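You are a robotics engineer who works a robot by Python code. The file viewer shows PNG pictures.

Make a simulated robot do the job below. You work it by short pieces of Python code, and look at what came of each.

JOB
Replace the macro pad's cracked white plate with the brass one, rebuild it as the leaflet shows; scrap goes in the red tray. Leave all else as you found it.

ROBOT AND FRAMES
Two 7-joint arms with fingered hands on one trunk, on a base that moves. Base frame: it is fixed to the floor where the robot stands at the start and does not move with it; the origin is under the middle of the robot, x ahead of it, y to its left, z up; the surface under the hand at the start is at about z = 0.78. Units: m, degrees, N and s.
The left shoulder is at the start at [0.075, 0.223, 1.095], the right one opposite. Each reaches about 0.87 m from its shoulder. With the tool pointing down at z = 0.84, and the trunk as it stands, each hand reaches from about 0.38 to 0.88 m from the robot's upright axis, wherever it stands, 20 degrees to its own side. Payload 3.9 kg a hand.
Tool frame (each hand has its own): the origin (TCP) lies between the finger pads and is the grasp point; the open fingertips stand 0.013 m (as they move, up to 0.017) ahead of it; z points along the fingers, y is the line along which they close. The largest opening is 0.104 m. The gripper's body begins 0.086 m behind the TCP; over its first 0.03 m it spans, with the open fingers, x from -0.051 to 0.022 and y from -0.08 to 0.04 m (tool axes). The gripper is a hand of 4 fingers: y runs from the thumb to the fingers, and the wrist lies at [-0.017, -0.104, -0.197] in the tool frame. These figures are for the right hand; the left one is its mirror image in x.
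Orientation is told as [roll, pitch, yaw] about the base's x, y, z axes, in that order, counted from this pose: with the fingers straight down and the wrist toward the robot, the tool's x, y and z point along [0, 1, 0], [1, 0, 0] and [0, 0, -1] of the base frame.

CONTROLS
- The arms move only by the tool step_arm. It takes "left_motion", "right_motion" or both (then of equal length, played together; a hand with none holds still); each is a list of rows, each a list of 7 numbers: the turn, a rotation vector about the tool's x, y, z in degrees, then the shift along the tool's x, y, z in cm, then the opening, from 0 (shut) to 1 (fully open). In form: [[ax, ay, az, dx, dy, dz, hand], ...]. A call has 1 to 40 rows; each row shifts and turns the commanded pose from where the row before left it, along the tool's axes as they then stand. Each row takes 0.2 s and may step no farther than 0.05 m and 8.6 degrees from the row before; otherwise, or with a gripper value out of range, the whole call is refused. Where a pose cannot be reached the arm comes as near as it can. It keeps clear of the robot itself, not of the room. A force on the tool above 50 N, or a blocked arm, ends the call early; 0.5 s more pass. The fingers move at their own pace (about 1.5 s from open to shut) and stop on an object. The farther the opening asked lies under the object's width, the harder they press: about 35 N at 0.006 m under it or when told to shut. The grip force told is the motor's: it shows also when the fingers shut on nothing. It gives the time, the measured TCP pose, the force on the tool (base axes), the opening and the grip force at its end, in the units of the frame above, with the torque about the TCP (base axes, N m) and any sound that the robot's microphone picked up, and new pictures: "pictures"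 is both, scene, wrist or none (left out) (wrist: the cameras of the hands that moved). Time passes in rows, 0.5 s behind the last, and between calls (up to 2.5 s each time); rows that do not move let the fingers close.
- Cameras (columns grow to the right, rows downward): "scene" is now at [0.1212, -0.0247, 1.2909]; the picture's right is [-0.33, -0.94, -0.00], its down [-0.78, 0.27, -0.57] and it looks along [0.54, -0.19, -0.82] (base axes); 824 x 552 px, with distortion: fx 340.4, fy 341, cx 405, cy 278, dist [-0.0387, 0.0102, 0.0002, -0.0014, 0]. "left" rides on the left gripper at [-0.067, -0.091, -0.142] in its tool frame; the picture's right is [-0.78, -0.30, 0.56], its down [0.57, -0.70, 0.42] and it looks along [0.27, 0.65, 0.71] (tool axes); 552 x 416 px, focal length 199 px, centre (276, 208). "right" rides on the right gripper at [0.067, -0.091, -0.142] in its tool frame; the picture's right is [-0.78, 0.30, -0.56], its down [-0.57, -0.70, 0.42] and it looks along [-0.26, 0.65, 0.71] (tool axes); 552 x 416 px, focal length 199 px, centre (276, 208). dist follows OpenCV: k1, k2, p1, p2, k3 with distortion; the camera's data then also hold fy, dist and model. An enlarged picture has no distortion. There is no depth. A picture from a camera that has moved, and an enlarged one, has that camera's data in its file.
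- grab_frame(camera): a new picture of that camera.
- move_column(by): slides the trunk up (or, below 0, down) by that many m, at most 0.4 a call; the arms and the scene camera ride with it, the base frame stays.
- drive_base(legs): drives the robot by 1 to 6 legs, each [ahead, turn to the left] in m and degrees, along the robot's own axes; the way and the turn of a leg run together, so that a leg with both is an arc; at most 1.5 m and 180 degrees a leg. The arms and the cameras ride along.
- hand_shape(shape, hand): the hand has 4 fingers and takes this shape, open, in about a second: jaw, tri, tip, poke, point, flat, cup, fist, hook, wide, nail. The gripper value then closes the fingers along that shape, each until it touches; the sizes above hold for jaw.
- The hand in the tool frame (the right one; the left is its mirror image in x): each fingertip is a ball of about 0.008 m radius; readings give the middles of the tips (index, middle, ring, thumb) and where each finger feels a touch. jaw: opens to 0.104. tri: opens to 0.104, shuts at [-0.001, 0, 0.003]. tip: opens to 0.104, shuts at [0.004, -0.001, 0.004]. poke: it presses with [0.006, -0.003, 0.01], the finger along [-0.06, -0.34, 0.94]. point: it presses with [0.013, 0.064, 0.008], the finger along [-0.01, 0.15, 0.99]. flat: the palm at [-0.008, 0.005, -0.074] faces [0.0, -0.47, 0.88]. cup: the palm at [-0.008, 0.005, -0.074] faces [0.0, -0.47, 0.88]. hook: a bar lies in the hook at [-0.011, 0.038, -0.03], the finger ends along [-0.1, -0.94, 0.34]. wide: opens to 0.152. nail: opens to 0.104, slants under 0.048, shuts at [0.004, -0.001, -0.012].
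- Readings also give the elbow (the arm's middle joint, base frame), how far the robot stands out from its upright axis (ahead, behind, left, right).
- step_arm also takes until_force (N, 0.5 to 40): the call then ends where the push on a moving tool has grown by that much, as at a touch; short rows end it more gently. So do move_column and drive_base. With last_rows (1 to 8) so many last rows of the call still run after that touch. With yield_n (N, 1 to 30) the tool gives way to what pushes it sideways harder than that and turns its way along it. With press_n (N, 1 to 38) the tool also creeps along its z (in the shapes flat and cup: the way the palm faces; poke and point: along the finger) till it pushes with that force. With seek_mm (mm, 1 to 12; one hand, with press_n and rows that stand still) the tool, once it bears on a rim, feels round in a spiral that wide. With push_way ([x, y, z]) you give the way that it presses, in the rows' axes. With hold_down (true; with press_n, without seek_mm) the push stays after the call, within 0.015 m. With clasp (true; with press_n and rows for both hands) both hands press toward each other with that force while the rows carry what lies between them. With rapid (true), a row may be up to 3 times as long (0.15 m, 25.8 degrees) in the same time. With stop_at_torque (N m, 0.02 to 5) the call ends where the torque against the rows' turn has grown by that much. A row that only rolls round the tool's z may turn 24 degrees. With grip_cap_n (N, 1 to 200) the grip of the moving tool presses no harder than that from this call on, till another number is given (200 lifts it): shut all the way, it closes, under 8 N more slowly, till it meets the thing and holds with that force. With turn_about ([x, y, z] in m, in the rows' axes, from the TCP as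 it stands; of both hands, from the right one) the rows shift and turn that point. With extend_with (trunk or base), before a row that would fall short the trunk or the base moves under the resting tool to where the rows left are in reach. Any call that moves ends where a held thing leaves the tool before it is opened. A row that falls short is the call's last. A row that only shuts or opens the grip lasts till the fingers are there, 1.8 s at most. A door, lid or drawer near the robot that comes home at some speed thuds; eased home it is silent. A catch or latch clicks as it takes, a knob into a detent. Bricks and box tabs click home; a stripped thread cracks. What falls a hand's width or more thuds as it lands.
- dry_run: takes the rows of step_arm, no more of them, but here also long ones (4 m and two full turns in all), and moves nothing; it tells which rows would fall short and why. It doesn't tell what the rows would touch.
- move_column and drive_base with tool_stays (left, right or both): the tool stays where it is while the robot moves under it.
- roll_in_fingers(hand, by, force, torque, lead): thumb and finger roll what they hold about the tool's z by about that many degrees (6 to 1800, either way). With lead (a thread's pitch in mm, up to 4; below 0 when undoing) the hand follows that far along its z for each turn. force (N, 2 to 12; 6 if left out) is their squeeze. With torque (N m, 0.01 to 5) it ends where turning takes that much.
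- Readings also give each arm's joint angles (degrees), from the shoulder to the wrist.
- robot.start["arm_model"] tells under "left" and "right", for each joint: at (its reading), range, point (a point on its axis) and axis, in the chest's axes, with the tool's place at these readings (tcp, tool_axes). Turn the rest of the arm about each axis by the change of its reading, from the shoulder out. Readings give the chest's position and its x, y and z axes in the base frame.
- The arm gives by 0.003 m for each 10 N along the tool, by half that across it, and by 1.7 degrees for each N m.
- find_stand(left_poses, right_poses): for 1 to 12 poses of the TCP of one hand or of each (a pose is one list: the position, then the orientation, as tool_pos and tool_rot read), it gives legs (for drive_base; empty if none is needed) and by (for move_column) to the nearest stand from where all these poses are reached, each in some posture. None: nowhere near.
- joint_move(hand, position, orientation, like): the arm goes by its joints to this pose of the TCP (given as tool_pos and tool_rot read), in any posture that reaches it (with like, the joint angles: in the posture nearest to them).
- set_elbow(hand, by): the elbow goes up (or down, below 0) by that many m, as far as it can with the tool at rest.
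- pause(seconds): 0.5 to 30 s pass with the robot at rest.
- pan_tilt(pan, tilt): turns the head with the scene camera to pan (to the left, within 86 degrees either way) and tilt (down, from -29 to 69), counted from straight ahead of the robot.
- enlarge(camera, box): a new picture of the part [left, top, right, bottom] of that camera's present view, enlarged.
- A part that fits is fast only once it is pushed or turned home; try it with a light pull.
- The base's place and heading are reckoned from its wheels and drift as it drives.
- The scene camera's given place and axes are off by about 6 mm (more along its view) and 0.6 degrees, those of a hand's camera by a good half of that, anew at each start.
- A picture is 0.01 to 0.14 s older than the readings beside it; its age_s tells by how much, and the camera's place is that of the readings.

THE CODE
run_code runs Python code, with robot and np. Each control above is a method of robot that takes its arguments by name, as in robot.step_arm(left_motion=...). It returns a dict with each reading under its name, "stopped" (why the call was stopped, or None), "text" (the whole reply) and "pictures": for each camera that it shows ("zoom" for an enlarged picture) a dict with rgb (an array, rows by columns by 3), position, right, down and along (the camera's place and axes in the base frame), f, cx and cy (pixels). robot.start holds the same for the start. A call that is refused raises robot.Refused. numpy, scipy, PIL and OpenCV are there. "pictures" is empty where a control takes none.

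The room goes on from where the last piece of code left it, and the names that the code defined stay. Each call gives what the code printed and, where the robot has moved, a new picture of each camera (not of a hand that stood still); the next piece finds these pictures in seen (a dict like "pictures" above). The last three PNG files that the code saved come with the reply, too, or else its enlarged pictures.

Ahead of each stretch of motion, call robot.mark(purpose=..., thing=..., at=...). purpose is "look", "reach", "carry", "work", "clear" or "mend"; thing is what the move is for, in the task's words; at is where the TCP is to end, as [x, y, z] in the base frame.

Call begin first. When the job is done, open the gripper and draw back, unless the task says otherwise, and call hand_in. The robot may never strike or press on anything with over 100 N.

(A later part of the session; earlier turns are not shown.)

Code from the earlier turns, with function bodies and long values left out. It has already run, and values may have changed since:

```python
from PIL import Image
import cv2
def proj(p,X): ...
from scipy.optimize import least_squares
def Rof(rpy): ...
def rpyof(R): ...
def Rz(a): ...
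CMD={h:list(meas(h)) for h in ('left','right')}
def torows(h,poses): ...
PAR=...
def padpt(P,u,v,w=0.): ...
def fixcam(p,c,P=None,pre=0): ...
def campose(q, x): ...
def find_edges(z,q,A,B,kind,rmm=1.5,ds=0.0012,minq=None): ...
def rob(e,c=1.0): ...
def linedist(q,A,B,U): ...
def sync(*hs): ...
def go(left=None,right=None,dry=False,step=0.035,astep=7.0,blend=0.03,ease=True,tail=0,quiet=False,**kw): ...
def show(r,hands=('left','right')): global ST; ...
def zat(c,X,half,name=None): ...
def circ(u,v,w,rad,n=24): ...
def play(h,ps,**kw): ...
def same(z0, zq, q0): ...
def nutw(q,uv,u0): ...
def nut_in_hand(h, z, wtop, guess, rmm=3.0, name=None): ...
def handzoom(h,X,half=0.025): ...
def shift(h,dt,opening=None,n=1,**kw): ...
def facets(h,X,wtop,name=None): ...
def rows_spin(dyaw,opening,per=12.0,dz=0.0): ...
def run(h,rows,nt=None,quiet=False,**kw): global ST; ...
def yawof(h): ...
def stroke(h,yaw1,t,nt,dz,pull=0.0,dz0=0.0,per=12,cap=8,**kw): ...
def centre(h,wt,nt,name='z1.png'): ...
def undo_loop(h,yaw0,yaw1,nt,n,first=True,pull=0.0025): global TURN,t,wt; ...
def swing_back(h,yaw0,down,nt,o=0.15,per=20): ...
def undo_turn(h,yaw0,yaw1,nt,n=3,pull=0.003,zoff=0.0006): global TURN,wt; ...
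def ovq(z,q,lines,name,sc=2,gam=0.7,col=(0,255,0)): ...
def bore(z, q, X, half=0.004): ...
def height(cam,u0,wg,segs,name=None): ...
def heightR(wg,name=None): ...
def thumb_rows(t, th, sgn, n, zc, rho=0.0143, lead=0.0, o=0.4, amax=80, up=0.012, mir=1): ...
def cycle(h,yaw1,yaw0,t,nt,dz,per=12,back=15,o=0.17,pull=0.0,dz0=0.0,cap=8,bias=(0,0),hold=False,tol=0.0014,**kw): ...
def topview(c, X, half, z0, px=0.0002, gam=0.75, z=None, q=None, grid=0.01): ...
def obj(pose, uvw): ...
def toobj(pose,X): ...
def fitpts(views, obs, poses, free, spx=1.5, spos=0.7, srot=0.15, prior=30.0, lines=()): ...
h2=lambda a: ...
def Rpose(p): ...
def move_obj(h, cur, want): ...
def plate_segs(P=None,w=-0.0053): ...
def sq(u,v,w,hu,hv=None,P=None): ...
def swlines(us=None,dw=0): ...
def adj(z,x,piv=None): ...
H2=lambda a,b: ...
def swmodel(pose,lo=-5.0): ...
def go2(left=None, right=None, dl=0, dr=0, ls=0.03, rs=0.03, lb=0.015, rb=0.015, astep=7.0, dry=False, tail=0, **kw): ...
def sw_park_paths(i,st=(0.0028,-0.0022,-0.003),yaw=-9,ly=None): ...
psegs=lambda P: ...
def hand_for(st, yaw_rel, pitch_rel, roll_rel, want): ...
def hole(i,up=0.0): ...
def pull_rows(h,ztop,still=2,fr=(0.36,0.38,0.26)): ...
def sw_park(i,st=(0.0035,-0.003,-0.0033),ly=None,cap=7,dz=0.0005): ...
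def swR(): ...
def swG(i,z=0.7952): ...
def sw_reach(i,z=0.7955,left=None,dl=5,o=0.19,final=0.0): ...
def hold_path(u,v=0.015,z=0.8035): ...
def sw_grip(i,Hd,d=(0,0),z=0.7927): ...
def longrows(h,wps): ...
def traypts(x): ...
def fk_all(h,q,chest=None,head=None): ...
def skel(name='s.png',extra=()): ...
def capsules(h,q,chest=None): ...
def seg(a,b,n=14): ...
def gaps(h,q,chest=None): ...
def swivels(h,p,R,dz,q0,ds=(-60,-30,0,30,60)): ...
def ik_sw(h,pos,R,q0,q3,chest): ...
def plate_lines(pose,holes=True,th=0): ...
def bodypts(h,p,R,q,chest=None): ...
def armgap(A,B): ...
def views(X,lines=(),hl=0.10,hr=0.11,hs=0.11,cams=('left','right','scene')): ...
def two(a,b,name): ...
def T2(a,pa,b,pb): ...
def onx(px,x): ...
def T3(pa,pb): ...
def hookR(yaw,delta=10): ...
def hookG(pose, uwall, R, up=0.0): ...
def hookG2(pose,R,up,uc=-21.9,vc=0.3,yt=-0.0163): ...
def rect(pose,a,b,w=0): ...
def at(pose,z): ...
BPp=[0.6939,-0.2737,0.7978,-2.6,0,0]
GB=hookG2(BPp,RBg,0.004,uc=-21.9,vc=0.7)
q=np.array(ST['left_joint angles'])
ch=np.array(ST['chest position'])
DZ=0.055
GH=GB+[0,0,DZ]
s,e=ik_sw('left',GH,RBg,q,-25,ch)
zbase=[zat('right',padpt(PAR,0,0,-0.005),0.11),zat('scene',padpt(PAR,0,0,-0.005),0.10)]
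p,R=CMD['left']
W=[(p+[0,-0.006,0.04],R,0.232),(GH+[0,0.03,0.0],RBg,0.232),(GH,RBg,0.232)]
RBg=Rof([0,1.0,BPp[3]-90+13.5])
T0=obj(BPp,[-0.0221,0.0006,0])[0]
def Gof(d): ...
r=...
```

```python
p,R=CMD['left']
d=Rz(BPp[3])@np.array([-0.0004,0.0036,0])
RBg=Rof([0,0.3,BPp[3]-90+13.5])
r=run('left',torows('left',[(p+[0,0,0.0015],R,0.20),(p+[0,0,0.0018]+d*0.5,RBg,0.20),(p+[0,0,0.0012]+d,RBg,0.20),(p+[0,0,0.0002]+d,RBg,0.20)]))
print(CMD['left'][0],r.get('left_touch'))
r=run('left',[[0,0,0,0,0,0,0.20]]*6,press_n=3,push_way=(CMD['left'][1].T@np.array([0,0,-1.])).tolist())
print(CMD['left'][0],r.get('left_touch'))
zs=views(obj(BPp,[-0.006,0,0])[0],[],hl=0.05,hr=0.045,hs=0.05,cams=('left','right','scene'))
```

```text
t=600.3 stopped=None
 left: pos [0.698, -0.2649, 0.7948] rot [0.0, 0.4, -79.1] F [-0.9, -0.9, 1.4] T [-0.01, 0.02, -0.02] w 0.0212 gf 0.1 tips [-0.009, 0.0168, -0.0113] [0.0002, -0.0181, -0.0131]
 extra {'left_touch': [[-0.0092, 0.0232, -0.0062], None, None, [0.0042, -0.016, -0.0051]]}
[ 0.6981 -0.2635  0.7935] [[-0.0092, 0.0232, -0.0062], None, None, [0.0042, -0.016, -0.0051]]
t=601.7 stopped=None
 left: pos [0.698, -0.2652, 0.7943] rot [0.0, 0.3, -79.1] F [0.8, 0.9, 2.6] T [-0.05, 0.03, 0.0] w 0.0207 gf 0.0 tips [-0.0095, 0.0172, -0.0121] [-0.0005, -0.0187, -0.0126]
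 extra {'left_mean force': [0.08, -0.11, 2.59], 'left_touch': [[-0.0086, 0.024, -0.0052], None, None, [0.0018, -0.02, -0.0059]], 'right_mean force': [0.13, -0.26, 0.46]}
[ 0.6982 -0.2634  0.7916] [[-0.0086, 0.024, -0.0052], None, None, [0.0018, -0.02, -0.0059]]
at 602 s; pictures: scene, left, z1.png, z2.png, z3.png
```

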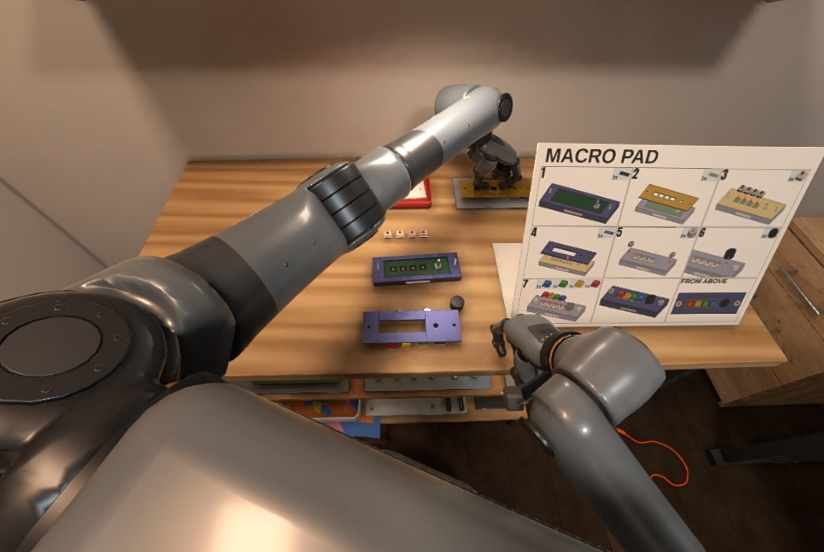

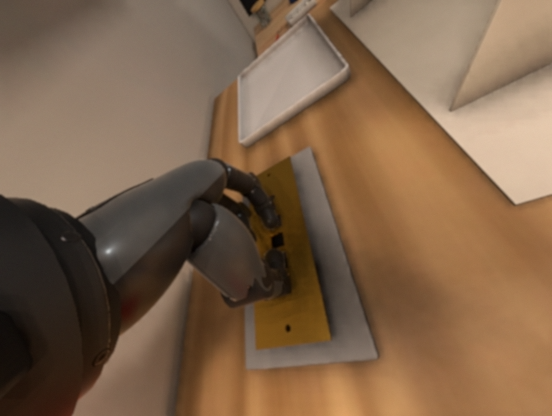

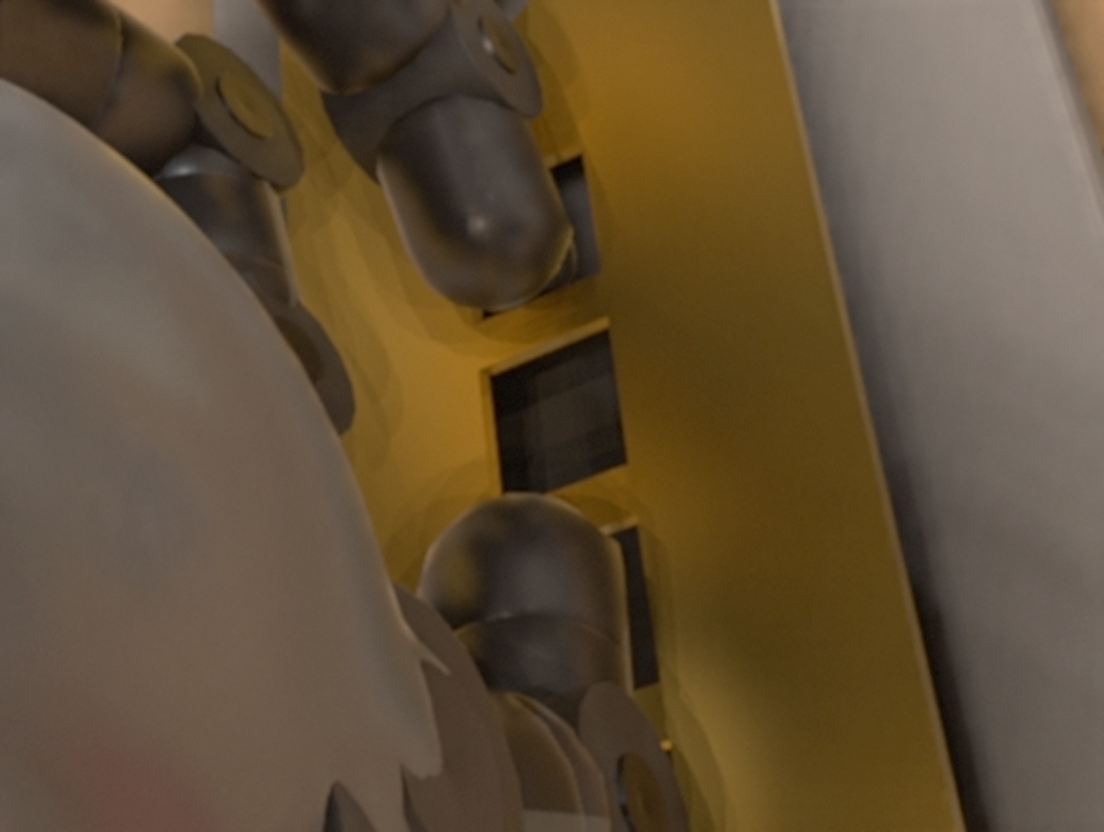

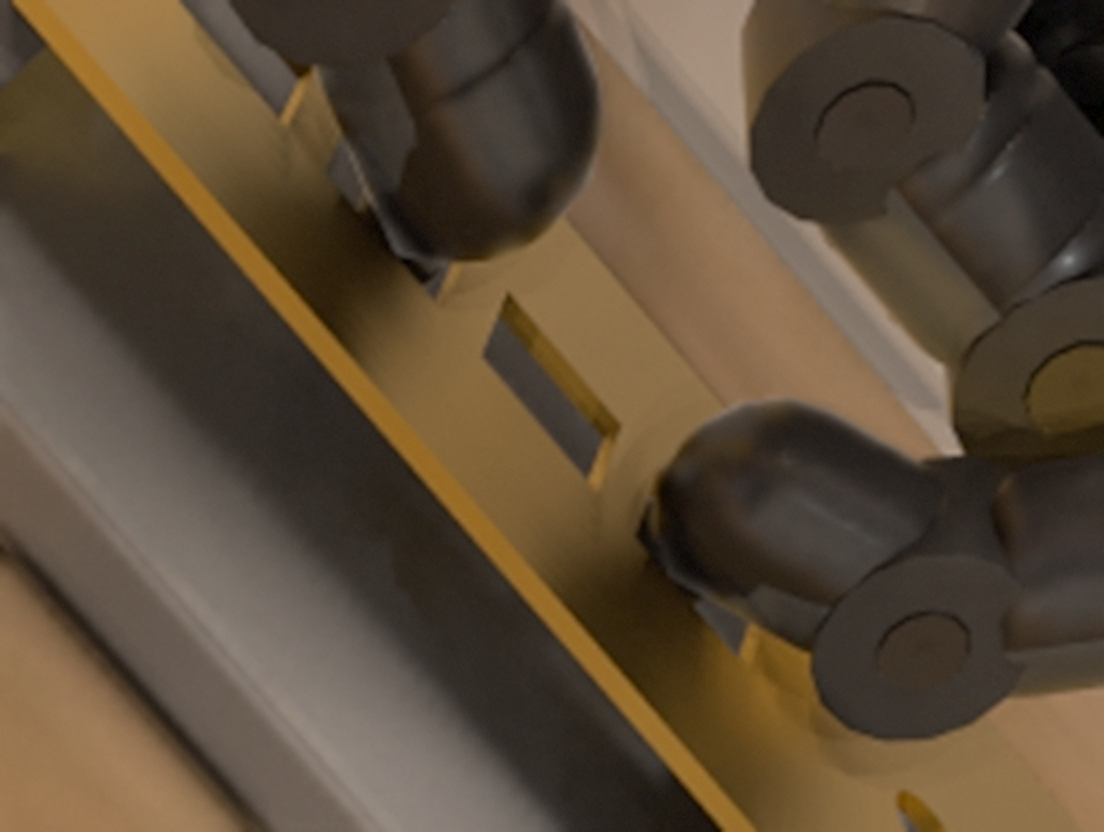

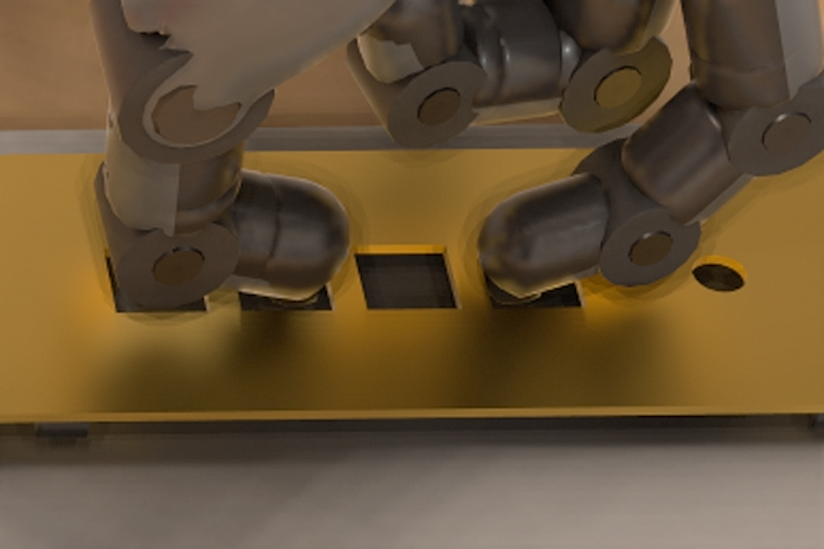

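```python
r=run('left',[[0,0,0,0,0,0,0.0]]*2,press_n=3,grip_cap_n=10,push_way=(CMD['left'][1].T@np.array([0,0,-1.])).tolist())
print(CMD['left'][0],r.get('left_touch'))
p,R=CMD['left'];GRIPB=(p.copy(),R.copy())
robot.mark(purpose='carry',thing='brass plate',at=(p+[0,0,0.012]).round(4).tolist())
zz=np.cumsum([1,1.5,1.5,2,2,2,2])/1000
r=run('left',torows('left',[(p+[0,0,z],R,0.0) for z in zz]+[(p+[0,0,zz[-1]],R,0.0)]*2))
print(CMD['left'][0],r['left_fingertips'],r.get('left_touch'))
PBc=list(BPp);PBc[2]+=CMD['left'][0][2]-p[2]-0.001
zs=views(np.array(PBc[:3]),plate_lines(PBc),hl=0.13,hr=0.11,hs=0.10)
```

```text
t=602.6 stopped=None
 left: pos [0.6981, -0.2654, 0.7937] rot [-0.2, 0.3, -79.1] F [0.6, -1.4, 2.0] T [-0.14, 0.02, 0.01] w 0.0185 gf 4.8 tips [-0.0092, 0.014, -0.0123] [0.0008, -0.0183, -0.0134]
 extra {'left_mean force': [0.06, -0.88, 2.96], 'left_touch': [[-0.0075, 0.017, -0.0063], None, None, [-0.0017, -0.0133, -0.0057]], 'right_mean force': [-0.05, -0.34, -0.24]}
[ 0.6979 -0.2642  0.7917] [[-0.0075, 0.017, -0.0063], None, None, [-0.0017, -0.0133, -0.0057]]
t=604.9 stopped=None
 left: pos [0.6985, -0.2627, 0.8047] rot [-0.2, 0.3, -79.1] F [0.9, 0.5, -0.2] T [0.04, -0.01, -0.03] w 0.0172 gf 4.4 tips [-0.0095, 0.0152, -0.0114] [-0.0016, -0.0177, -0.0126]
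 extra {'left_mean force': [0.04, 0.38, -0.96], 'left_touch': [[-0.0067, 0.0112, -0.0049], None, None, [-0.0043, -0.0137, -0.0045]], 'right_mean force': [0.07, -0.03, -0.15]}
[ 0.6985 -0.2636  0.8035] [[-0.0095, 0.0152, -0.0114], [0.0108, -0.004, -0.0522], [0.0303, -0.0061, -0.0587], [-0.0016, -0.0177, -0.0126]] [[-0.0067, 0.0112, -0.0049], None, None, [-0.0043, -0.0137, -0.0045]]
at 605 s; pictures: scene, left, z1.png, z2.png, z3.png
```

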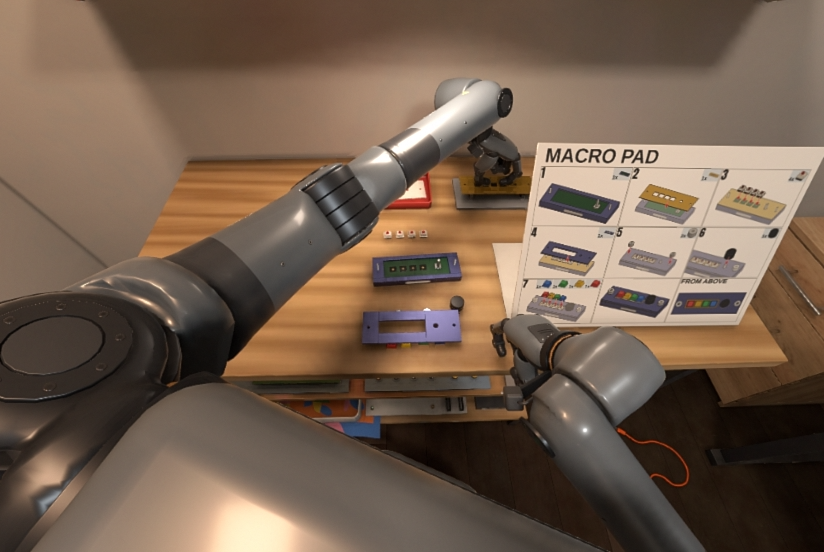

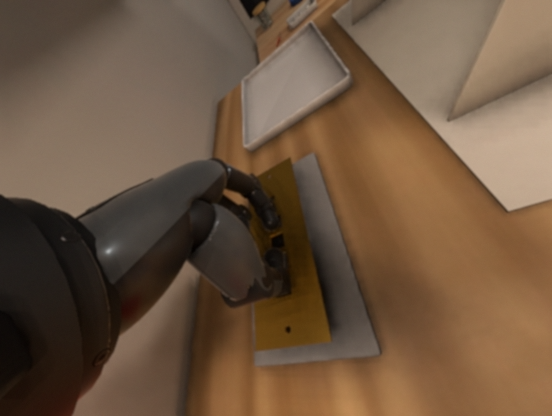

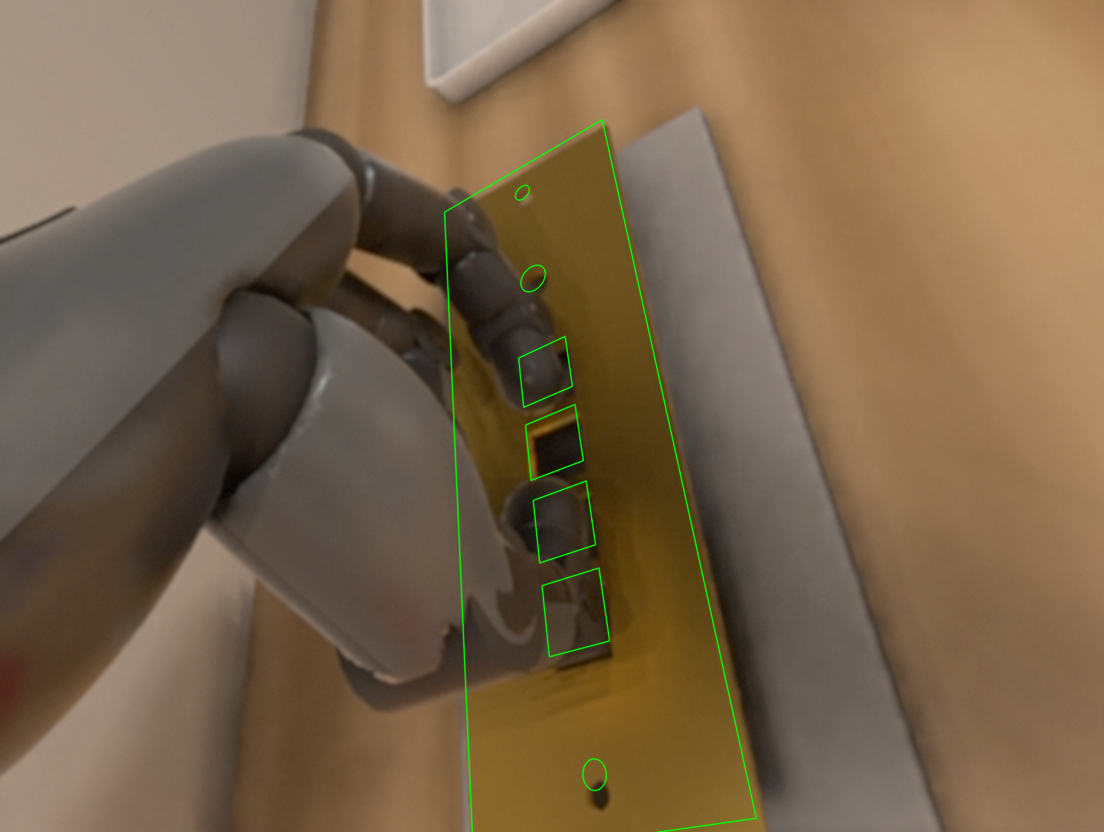

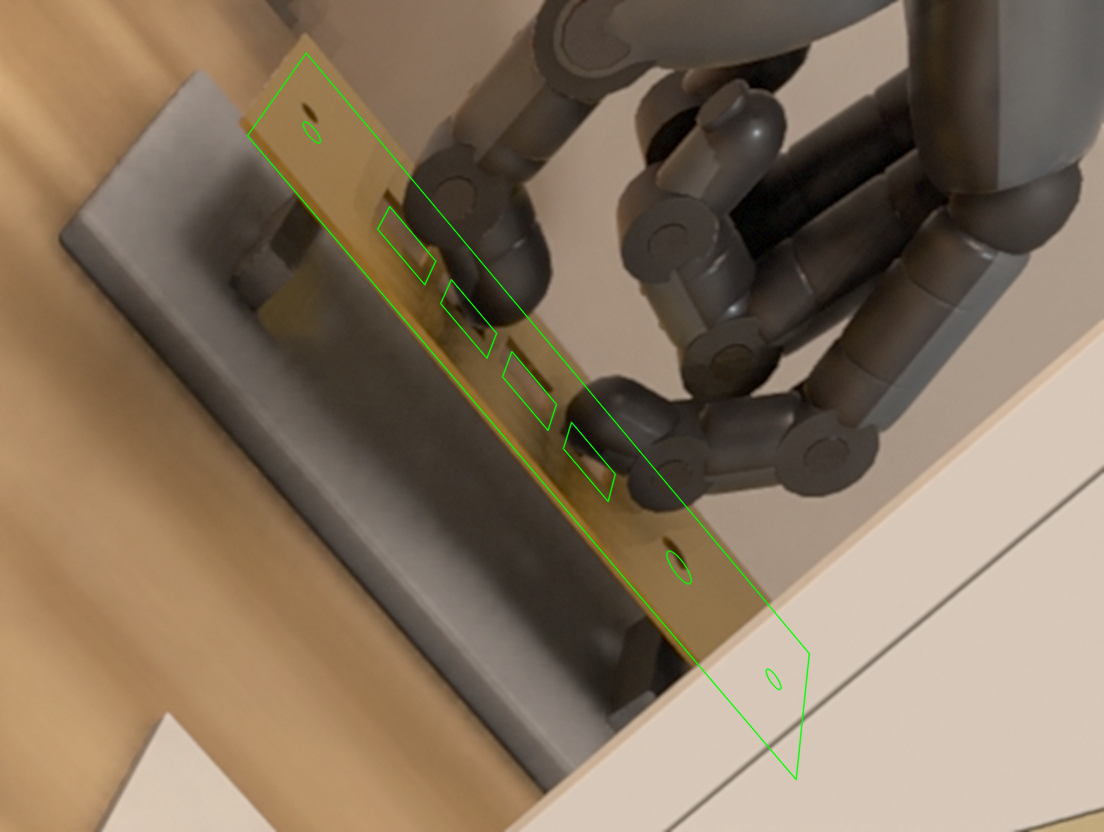

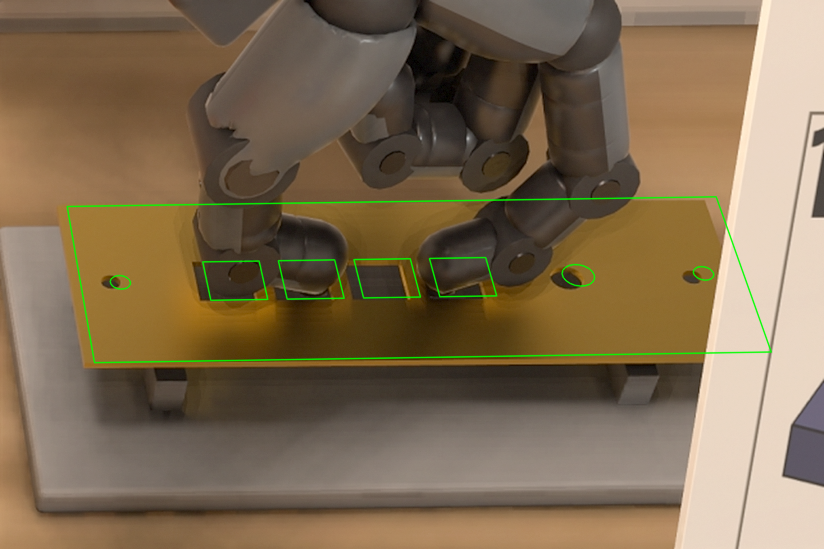

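```python
def base_lines(P=None,w0=-6.5):
    P=P or PAR;f=lambda u,v,w:padpt(P,u/1000,v/1000,w/1000);t=np.linspace(0,2*np.pi,20)
    L=[np.array([f(a*83.17,b*28.82,w0) for a,b in ((-1,-1),(1,-1),(1,1),(-1,1),(-1,-1))])]
    for u,rr,wt in ((-73.2,2,8.8),(73.2,2,8.8),(41.7,3,10.5)):
        L+=[np.array([f(u+rr*np.cos(a),rr*np.sin(a),w) for a in t]) for w in (w0,wt)]
    return L
for i,z in enumerate(zbase): ovq(z,fixcam(z,z['cam']),base_lines(),f'z{i+1}.png',sc=1 if z['cam']=='scene' else 2)
zlB0=zat('left',np.array(PBc[:3]),0.06,'z3.png')
```

```text
at 605 s; pictures: z1.png, z2.png, z3.png
```

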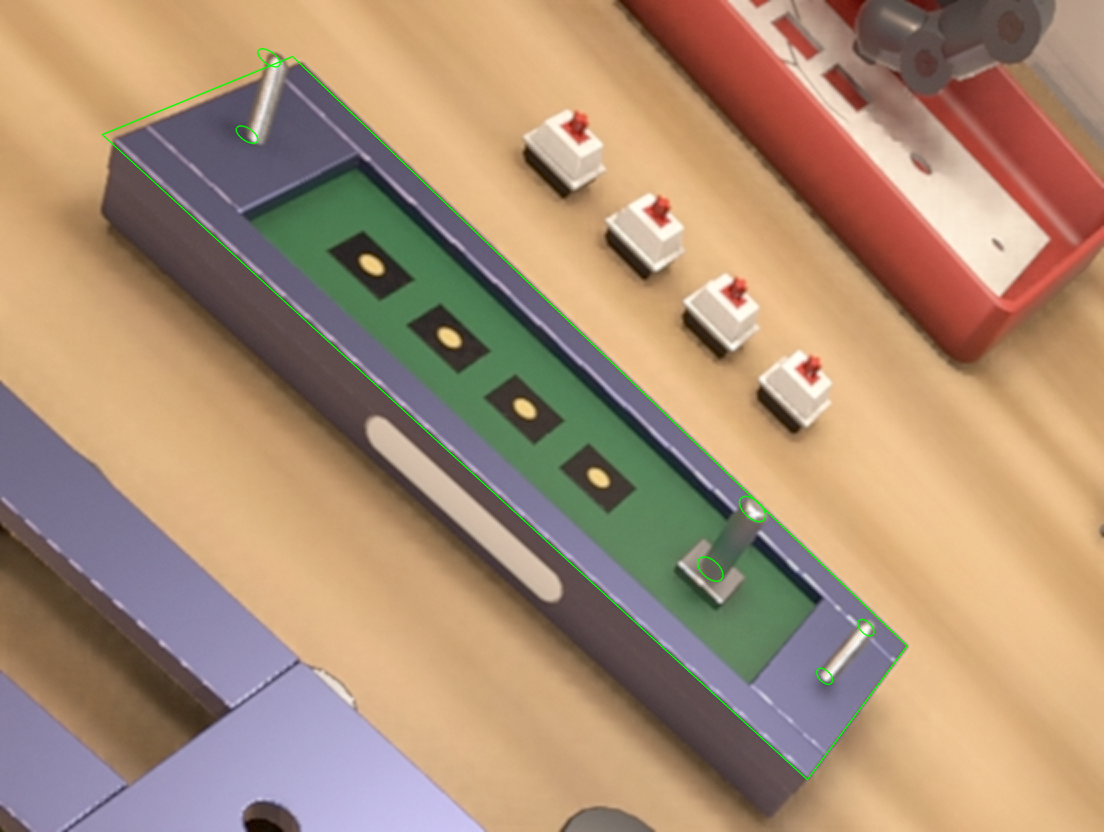

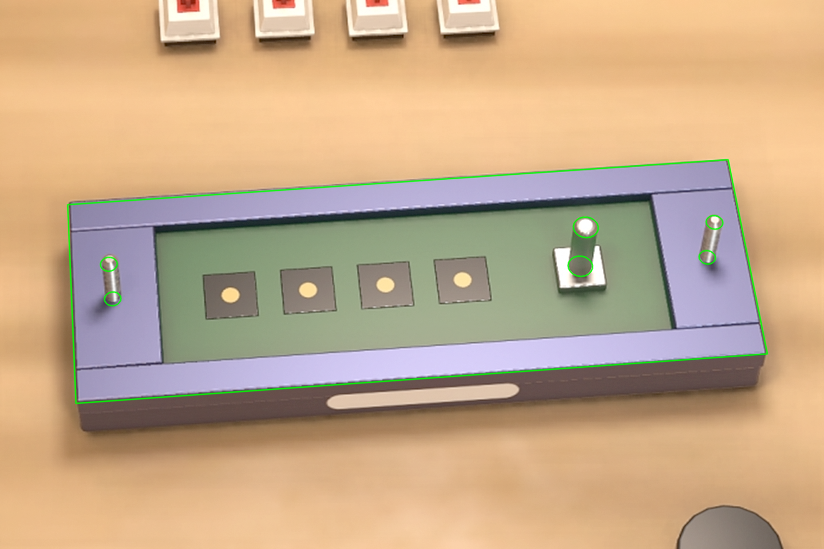

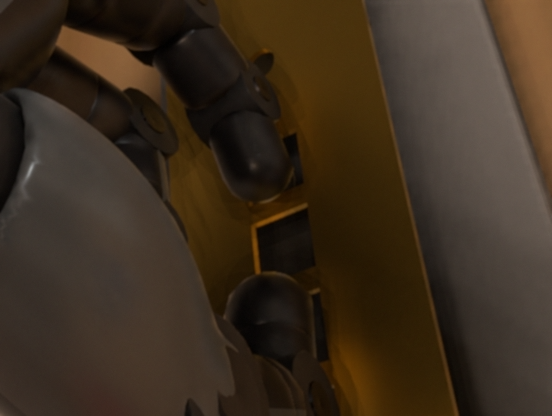

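```python
obs=[(0,'p',(-73.2,0,0),H2(599,793)),(0,'p',(73.2,0,0),H2(526,198)),(1,'p',(-83.17,28.82,0),H2(305,33)),(1,'p',(-83.17,-28.82,0),H2(242,116)),(1,'p',(-73.2,0,0),H2(309,114)),(1,'p',(41.7,0,0),H2(676,555)),
 (2,'p',(-73.2,0,0),(111,281)),(2,'p',(41.7,0,0),(569,277)),(2,'p',(73.2,0,0),(693,275)),(2,'p',(-83.17,28.82,0),(58,206)),(2,'p',(-83.17,-28.82,0),(84,363)),(2,'p',(83.17,28.82,0),(706,200))]
Ps,qs=fitpts(zs,obs,{'p':PBc},{'p':[0,1,2,3,4,5]})
cur=list(Ps['p']);p0=CMD['left'][0].copy()
want=[PAR['cx'],PAR['cy'],0.8205,PAR['yaw'],0,0]
pT,RT=move_obj('left',cur,want);print(pT,rpyof(RT))
robot.mark(purpose='carry',thing='brass plate onto the studs',at=(pT-[0,0,0.015]).round(4).tolist())
r=robot.move_column(by=DZ);show(r);sync();print(CMD['left'][0],r.get('left_touch'))
p,R=CMD['left']
W=[(np.array([0.675,-0.125,0.848]),R,0.0),(pT+[0.04,-0.008,0.014],RT,0.0),(pT+[0,0,0.004],RT,0.0),(pT,RT,0.0)]
go(left=W,dry=True,step=0.017,blend=0.04)
if r.get('left_touch') and r['left_touch'][0] is not None and r['left_touch'][3] is not None:
    r=go(left=W,step=0.017,blend=0.04)
    print(r.get('left_touch'))
zs=views(np.array(want[:3])-[0,0,0.004],plate_lines(want)+base_lines()[1:],hl=0.13,hr=0.11,hs=0.10)
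```

```text
p [ 692.68 -270.64  809.73   -2.52    0.44   -0.2 ] sd [0.85, 0.49, 0.69, 0.26, 0.23, 0.47]
 rms px 0.52 bad [] lines []
 cams [[-0.02, -0.05, 0.07, -0.0, 0.0, 0.0], [-0.03, -0.06, -0.3, 0.01, 0.01, 0.01], [0.05, 0.11, 0.23, -0.01, -0.01, -0.01]]
[ 0.4903 -0.0627  0.8142] [ -0.3154  -0.0744 -75.7604]
t=606.2 stopped=None
 left: pos [0.6985, -0.2637, 0.8588] rot [-0.2, 0.3, -79.1] F [0.3, -0.8, -0.2] T [0.04, 0.0, 0.0] w 0.0172 gf 5.0 tips [-0.0095, 0.0152, -0.0114] [-0.0016, -0.0177, -0.0126]
 right: pos [0.2855, -0.2008, 0.8488] rot [0.4, 5.1, 5.0] F [-0.2, -0.1, -0.2] T [-0.01, 0.0, 0.03] w 0.0207 gf 0.1 tips [0.0082, 0.0168, -0.0124] [-0.0003, -0.019, -0.0126]
 extra {'left_touch': [[-0.0072, 0.0111, -0.0044], None, None, [-0.0039, -0.0129, -0.0055]]}
[ 0.6986 -0.2631  0.8589] [[-0.0072, 0.0111, -0.0044], None, None, [-0.0039, -0.0129, -0.0055]]
22 every row is in reach
t=611.0 stopped=None
 left: pos [0.4896, -0.0626, 0.814] rot [-0.1, 0.0, -75.9] F [-0.1, -0.1, -0.9] T [-0.05, -0.02, 0.01] w 0.0172 gf 4.7 tips [-0.0095, 0.0152, -0.0114] [-0.0016, -0.0177, -0.0126]
 extra {'left_touch': [[-0.0074, 0.0109, -0.0047], None, None, [-0.0046, -0.0135, -0.0043]]}
  left cmd-aim [-0.2  0.1  0.3] cam-cmd [ 0.1 -1.   0.4] read-cmd [-0.5  0.  -0.5] rot cam-cmd [ 0.17  0.07 -0.11]
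[[-0.0074, 0.0109, -0.0047], None, None, [-0.0046, -0.0135, -0.0043]]
at 611 s; pictures: scene, right, left, z1.png, z2.png, z3.png
```

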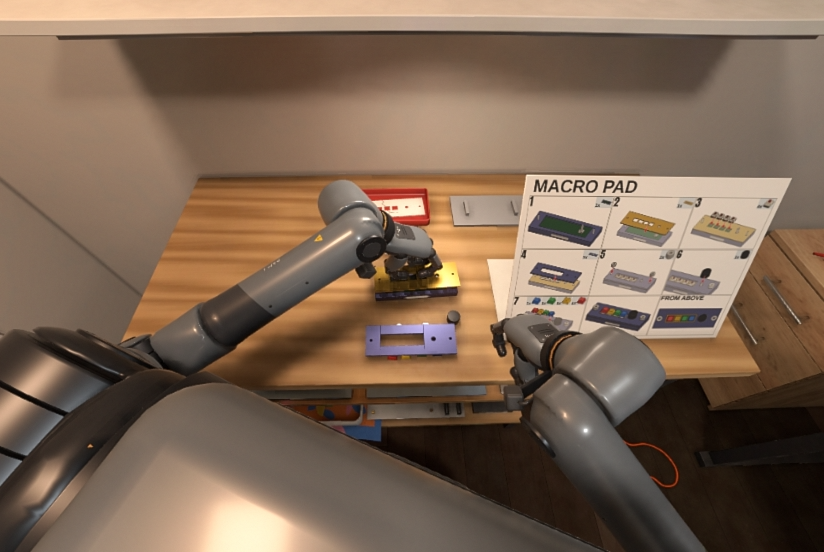

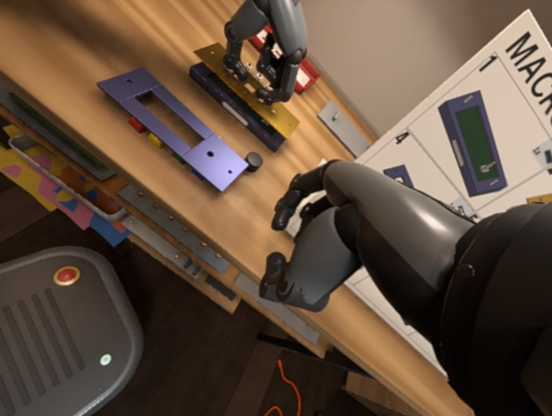

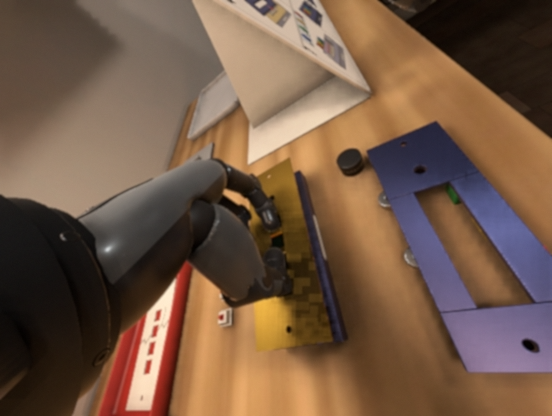

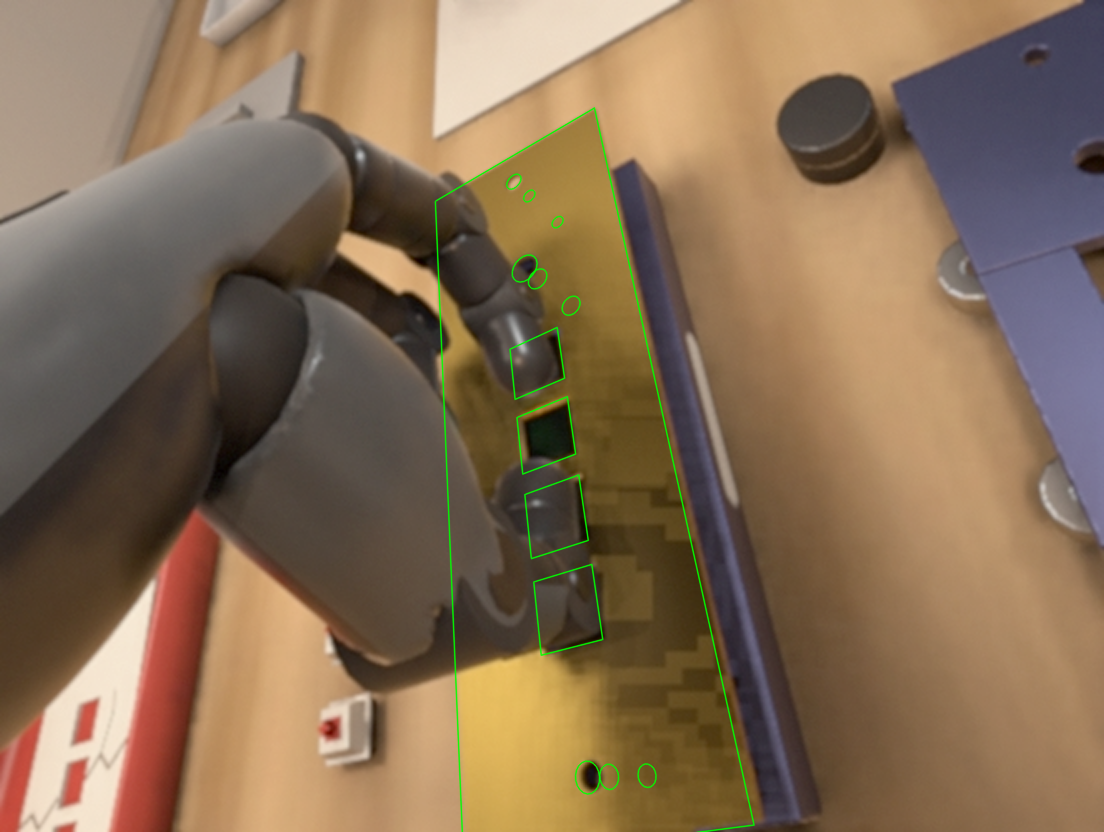

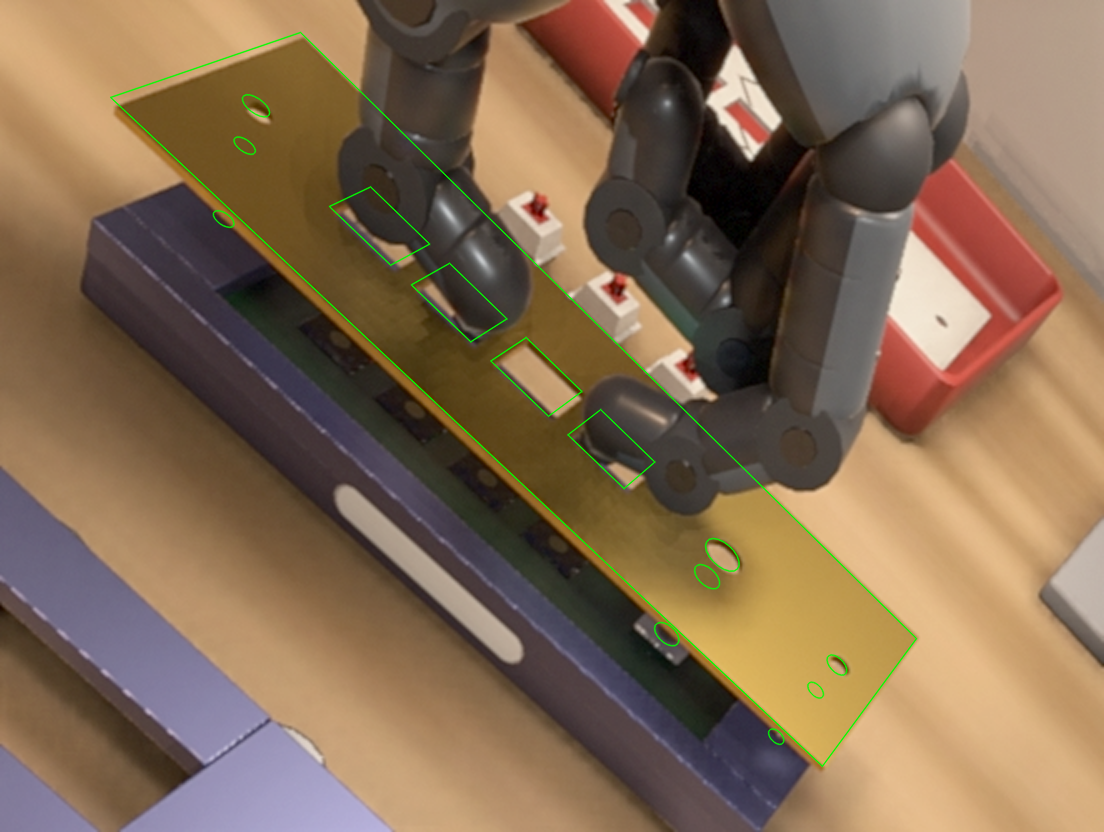

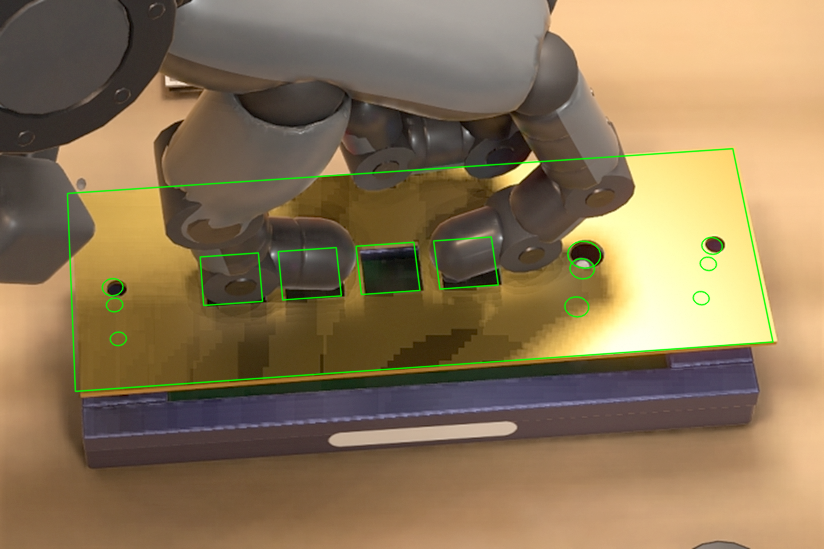

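```python
def fitedges(vs,segs,poses,free,names=None,r0=2.0,spos=0.6,srot=0.12,prior=5.,pts=(),spx=1.0):
    # segs: (view ids, object, uvw A, uvw B in mm); pts: (view, object, uvw, pixel)
    ns=list(poses);sc=np.array([1e-3]*3+[1]*3);piv=np.array(poses[ns[0]][:3]);idx=[(n,k) for n in ns for k in free[n]];m=len(idx);x=np.zeros(m+6*len(vs))
    def un(x):
        Ps={n:np.array(poses[n],float) for n in ns}
        for (n,k),v in zip(idx,x): Ps[n][k]+=v*sc[k]
        qs=[]
        for j,z in enumerate(vs):
            q=fixcam(z,z['cam']);q['pivot']=piv;qs.append(campose(q,x[m+6*j:m+6*j+6]))
        return Ps,qs
    W_=lambda Ps,s:(obj(Ps[s[1]],np.array(s[2])/1000)[0],obj(Ps[s[1]],np.array(s[3])/1000)[0])
    for rmm in (r0,1.0,0.6):
        Ps,qs=un(x);D=[]
        for i,s in enumerate(segs):
            for j in s[0]:
                l=find_edges(vs[j],qs[j],*W_(Ps,s),'edge',rmm,ds=min(0.0012,np.linalg.norm(np.subtract(s[2],s[3]))/1e4))
                if len(l)>=4: D.append((j,i,np.array([e[1] for e in l]),np.array([e[3] for e in l])))
        def f(x,rep=False):
            Ps,qs=un(x);r=[x[:m]/prior];o=[[] for v in vs]
            for j in range(len(vs)): d=x[m+6*j:m+6*j+6];r.append(np.r_[d[:3]/spos,d[3:]/srot])
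            for j,i,U,ppm in D:
                e=linedist(qs[j],*W_(Ps,segs[i]),U)/ppm;r.append(rob(e/0.15)/np.sqrt(len(U)/2)*min(1,len(U)/8));o[j].append(f'{i}({len(U)}):{e.mean():.2f}')
            for j,n,a,px in pts:
                e=proj(qs[j],obj(Ps[n],np.array(a)/1000))[0]-np.array(px);r.append(rob(e/spx));o[j].append(f'{n}{a}:{e.round(1).tolist()}')
            if rep:
                for j in range(len(vs)): print(' ',vs[j]['cam'],x[m+6*j:m+6*j+6].round(2),' '.join(o[j]))
            return np.concatenate(r)
        s_=least_squares(f,x);x=s_.x
    f(x,True);Ps,qs=un(x);sd=np.sqrt(np.diag(np.linalg.inv(s_.jac.T@s_.jac)))
    for n in ns: print(n,np.r_[Ps[n][:3]*1000,Ps[n][3:]].round(2),'sd',[round(float(sd[i]),2) for i,(a,k) in enumerate(idx) if a==n])
    for j,nm in (names or {}).items():
        z=vs[j];s=1 if z['cam']=='scene' else 2
        im=cv2.resize(z['rgb'],None,fx=s,fy=s,interpolation=cv2.INTER_CUBIC).copy()
        for sg in segs:
            if j in sg[0]: cv2.polylines(im,[np.round((proj(qs[j],np.array(W_(Ps,sg)))*s-0.5)*16).astype(np.int32)],False,(0,255,0),1,cv2.LINE_AA,4)
        for jj,i,U,ppm in D:
            if jj==j:
                for u in U: cv2.circle(im,tuple(np.round((u*s-0.5)*16).astype(int).tolist()),18,(255,0,0),-1,cv2.LINE_AA,4)
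        Image.fromarray(im).save(nm)
    return Ps,qs
a,b=83.17,28.82
BASE=[PAR['cx'],PAR['cy'],PAR['zt']-0.0065,PAR['yaw'],0,0]
vs=zs+zbase   # 0 left 1 right 2 scene 3 right(old) 4 scene(old)
segs=[((1,2),'p',(-a,b,0),(-55,b,0)),((1,2),'p',(55,b,0),(a,b,0)),((1,2),'p',(-a,-b,0),(-a,b,0)),((0,1,2),'p',(a,-b,0),(a,10,0)),((0,),'p',(-a,b,0),(-60,b,0)),((0,1,2),'p',(-a,-b,-1.6),(a,-b,-1.6)),
 ((3,4),'b',(-a,b,0),(a,b,0)),((3,4),'b',(-a,-b,0),(-a,b,0)),((3,4),'b',(a,-b,0),(a,b,0)),((1,2),'b',(-a,-b,0),(-a,-b+10,0)),((0,1,2),'b',(a,-b,0),(a,-b+8,0)),
 ((1,2,3,4),'b',(-a,-b,-0.5),(-a,-b,-6)),((0,2,4),'b',(a,-b,-0.5),(a,-b,-6)),((0,1,2,3,4),'b',(-a,-b,0),(a,-b,0))]
Ps,qs=fitedges(vs,segs,{'b':BASE,'p':want},{'b':[0,1,3],'p':[0,1,2,3,4,5]},{0:'z1.png',1:'z2.png',2:'z3.png'})
for u in (-73.2,73.2,41.7): print(u,toobj(Ps['b'],obj(Ps['p'],[u/1000,0,0])[0]).round(2))
```

```text
left [ 1.11 -0.94  0.23 -0.07  0.06 -0.14] 3(32):-0.02 4(13):-0.15 5(100):0.13 10(9):0.00 12(10):0.09 13(51):0.24
  right [-0.46 -0.12  0.98  0.02 -0.04  0.06] 0(11):0.08 1(23):-0.00 2(48):-0.02 3(32):-0.05 5(128):-0.01 9(9):-0.10 11(10):-0.38 13(95):0.07
  scene [ 0.58  0.21  0.34 -0.03  0.02 -0.03] 0(16):-0.02 1(23):-0.02 2(33):0.07 3(32):0.02 5(97):0.01 9(6):-0.01 10(9):0.03 11(10):0.03 12(10):0.07 13(131):0.09
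  right [-1.2   0.51  1.38  0.01  0.08  0.08] 6(135):-0.07 7(41):0.01 8(37):-0.30 11(10):-0.21 13(137):0.17
  scene [-0.06  0.35  1.29 -0.08  0.05  0.03] 6(112):-0.10 7(39):0.39 8(37):-0.50 11(9):-0.04 12(10):0.02 13(138):0.09
b [486.24 -69.95 797.4    0.74   0.     0.  ] sd [0.29, 0.28, 0.09]
p [485.5  -70.79 820.67   1.03  -0.14  -0.83] sd [0.31, 0.29, 0.13, 0.13, 0.11, 0.15]
-73.2 [[-72.37  -1.13  23.09]]
73.2 [[74.03 -0.37 23.44]]
41.7 [[42.53 -0.53 23.36]]
at 611 s; pictures: z1.png, z2.png, z3.png
```

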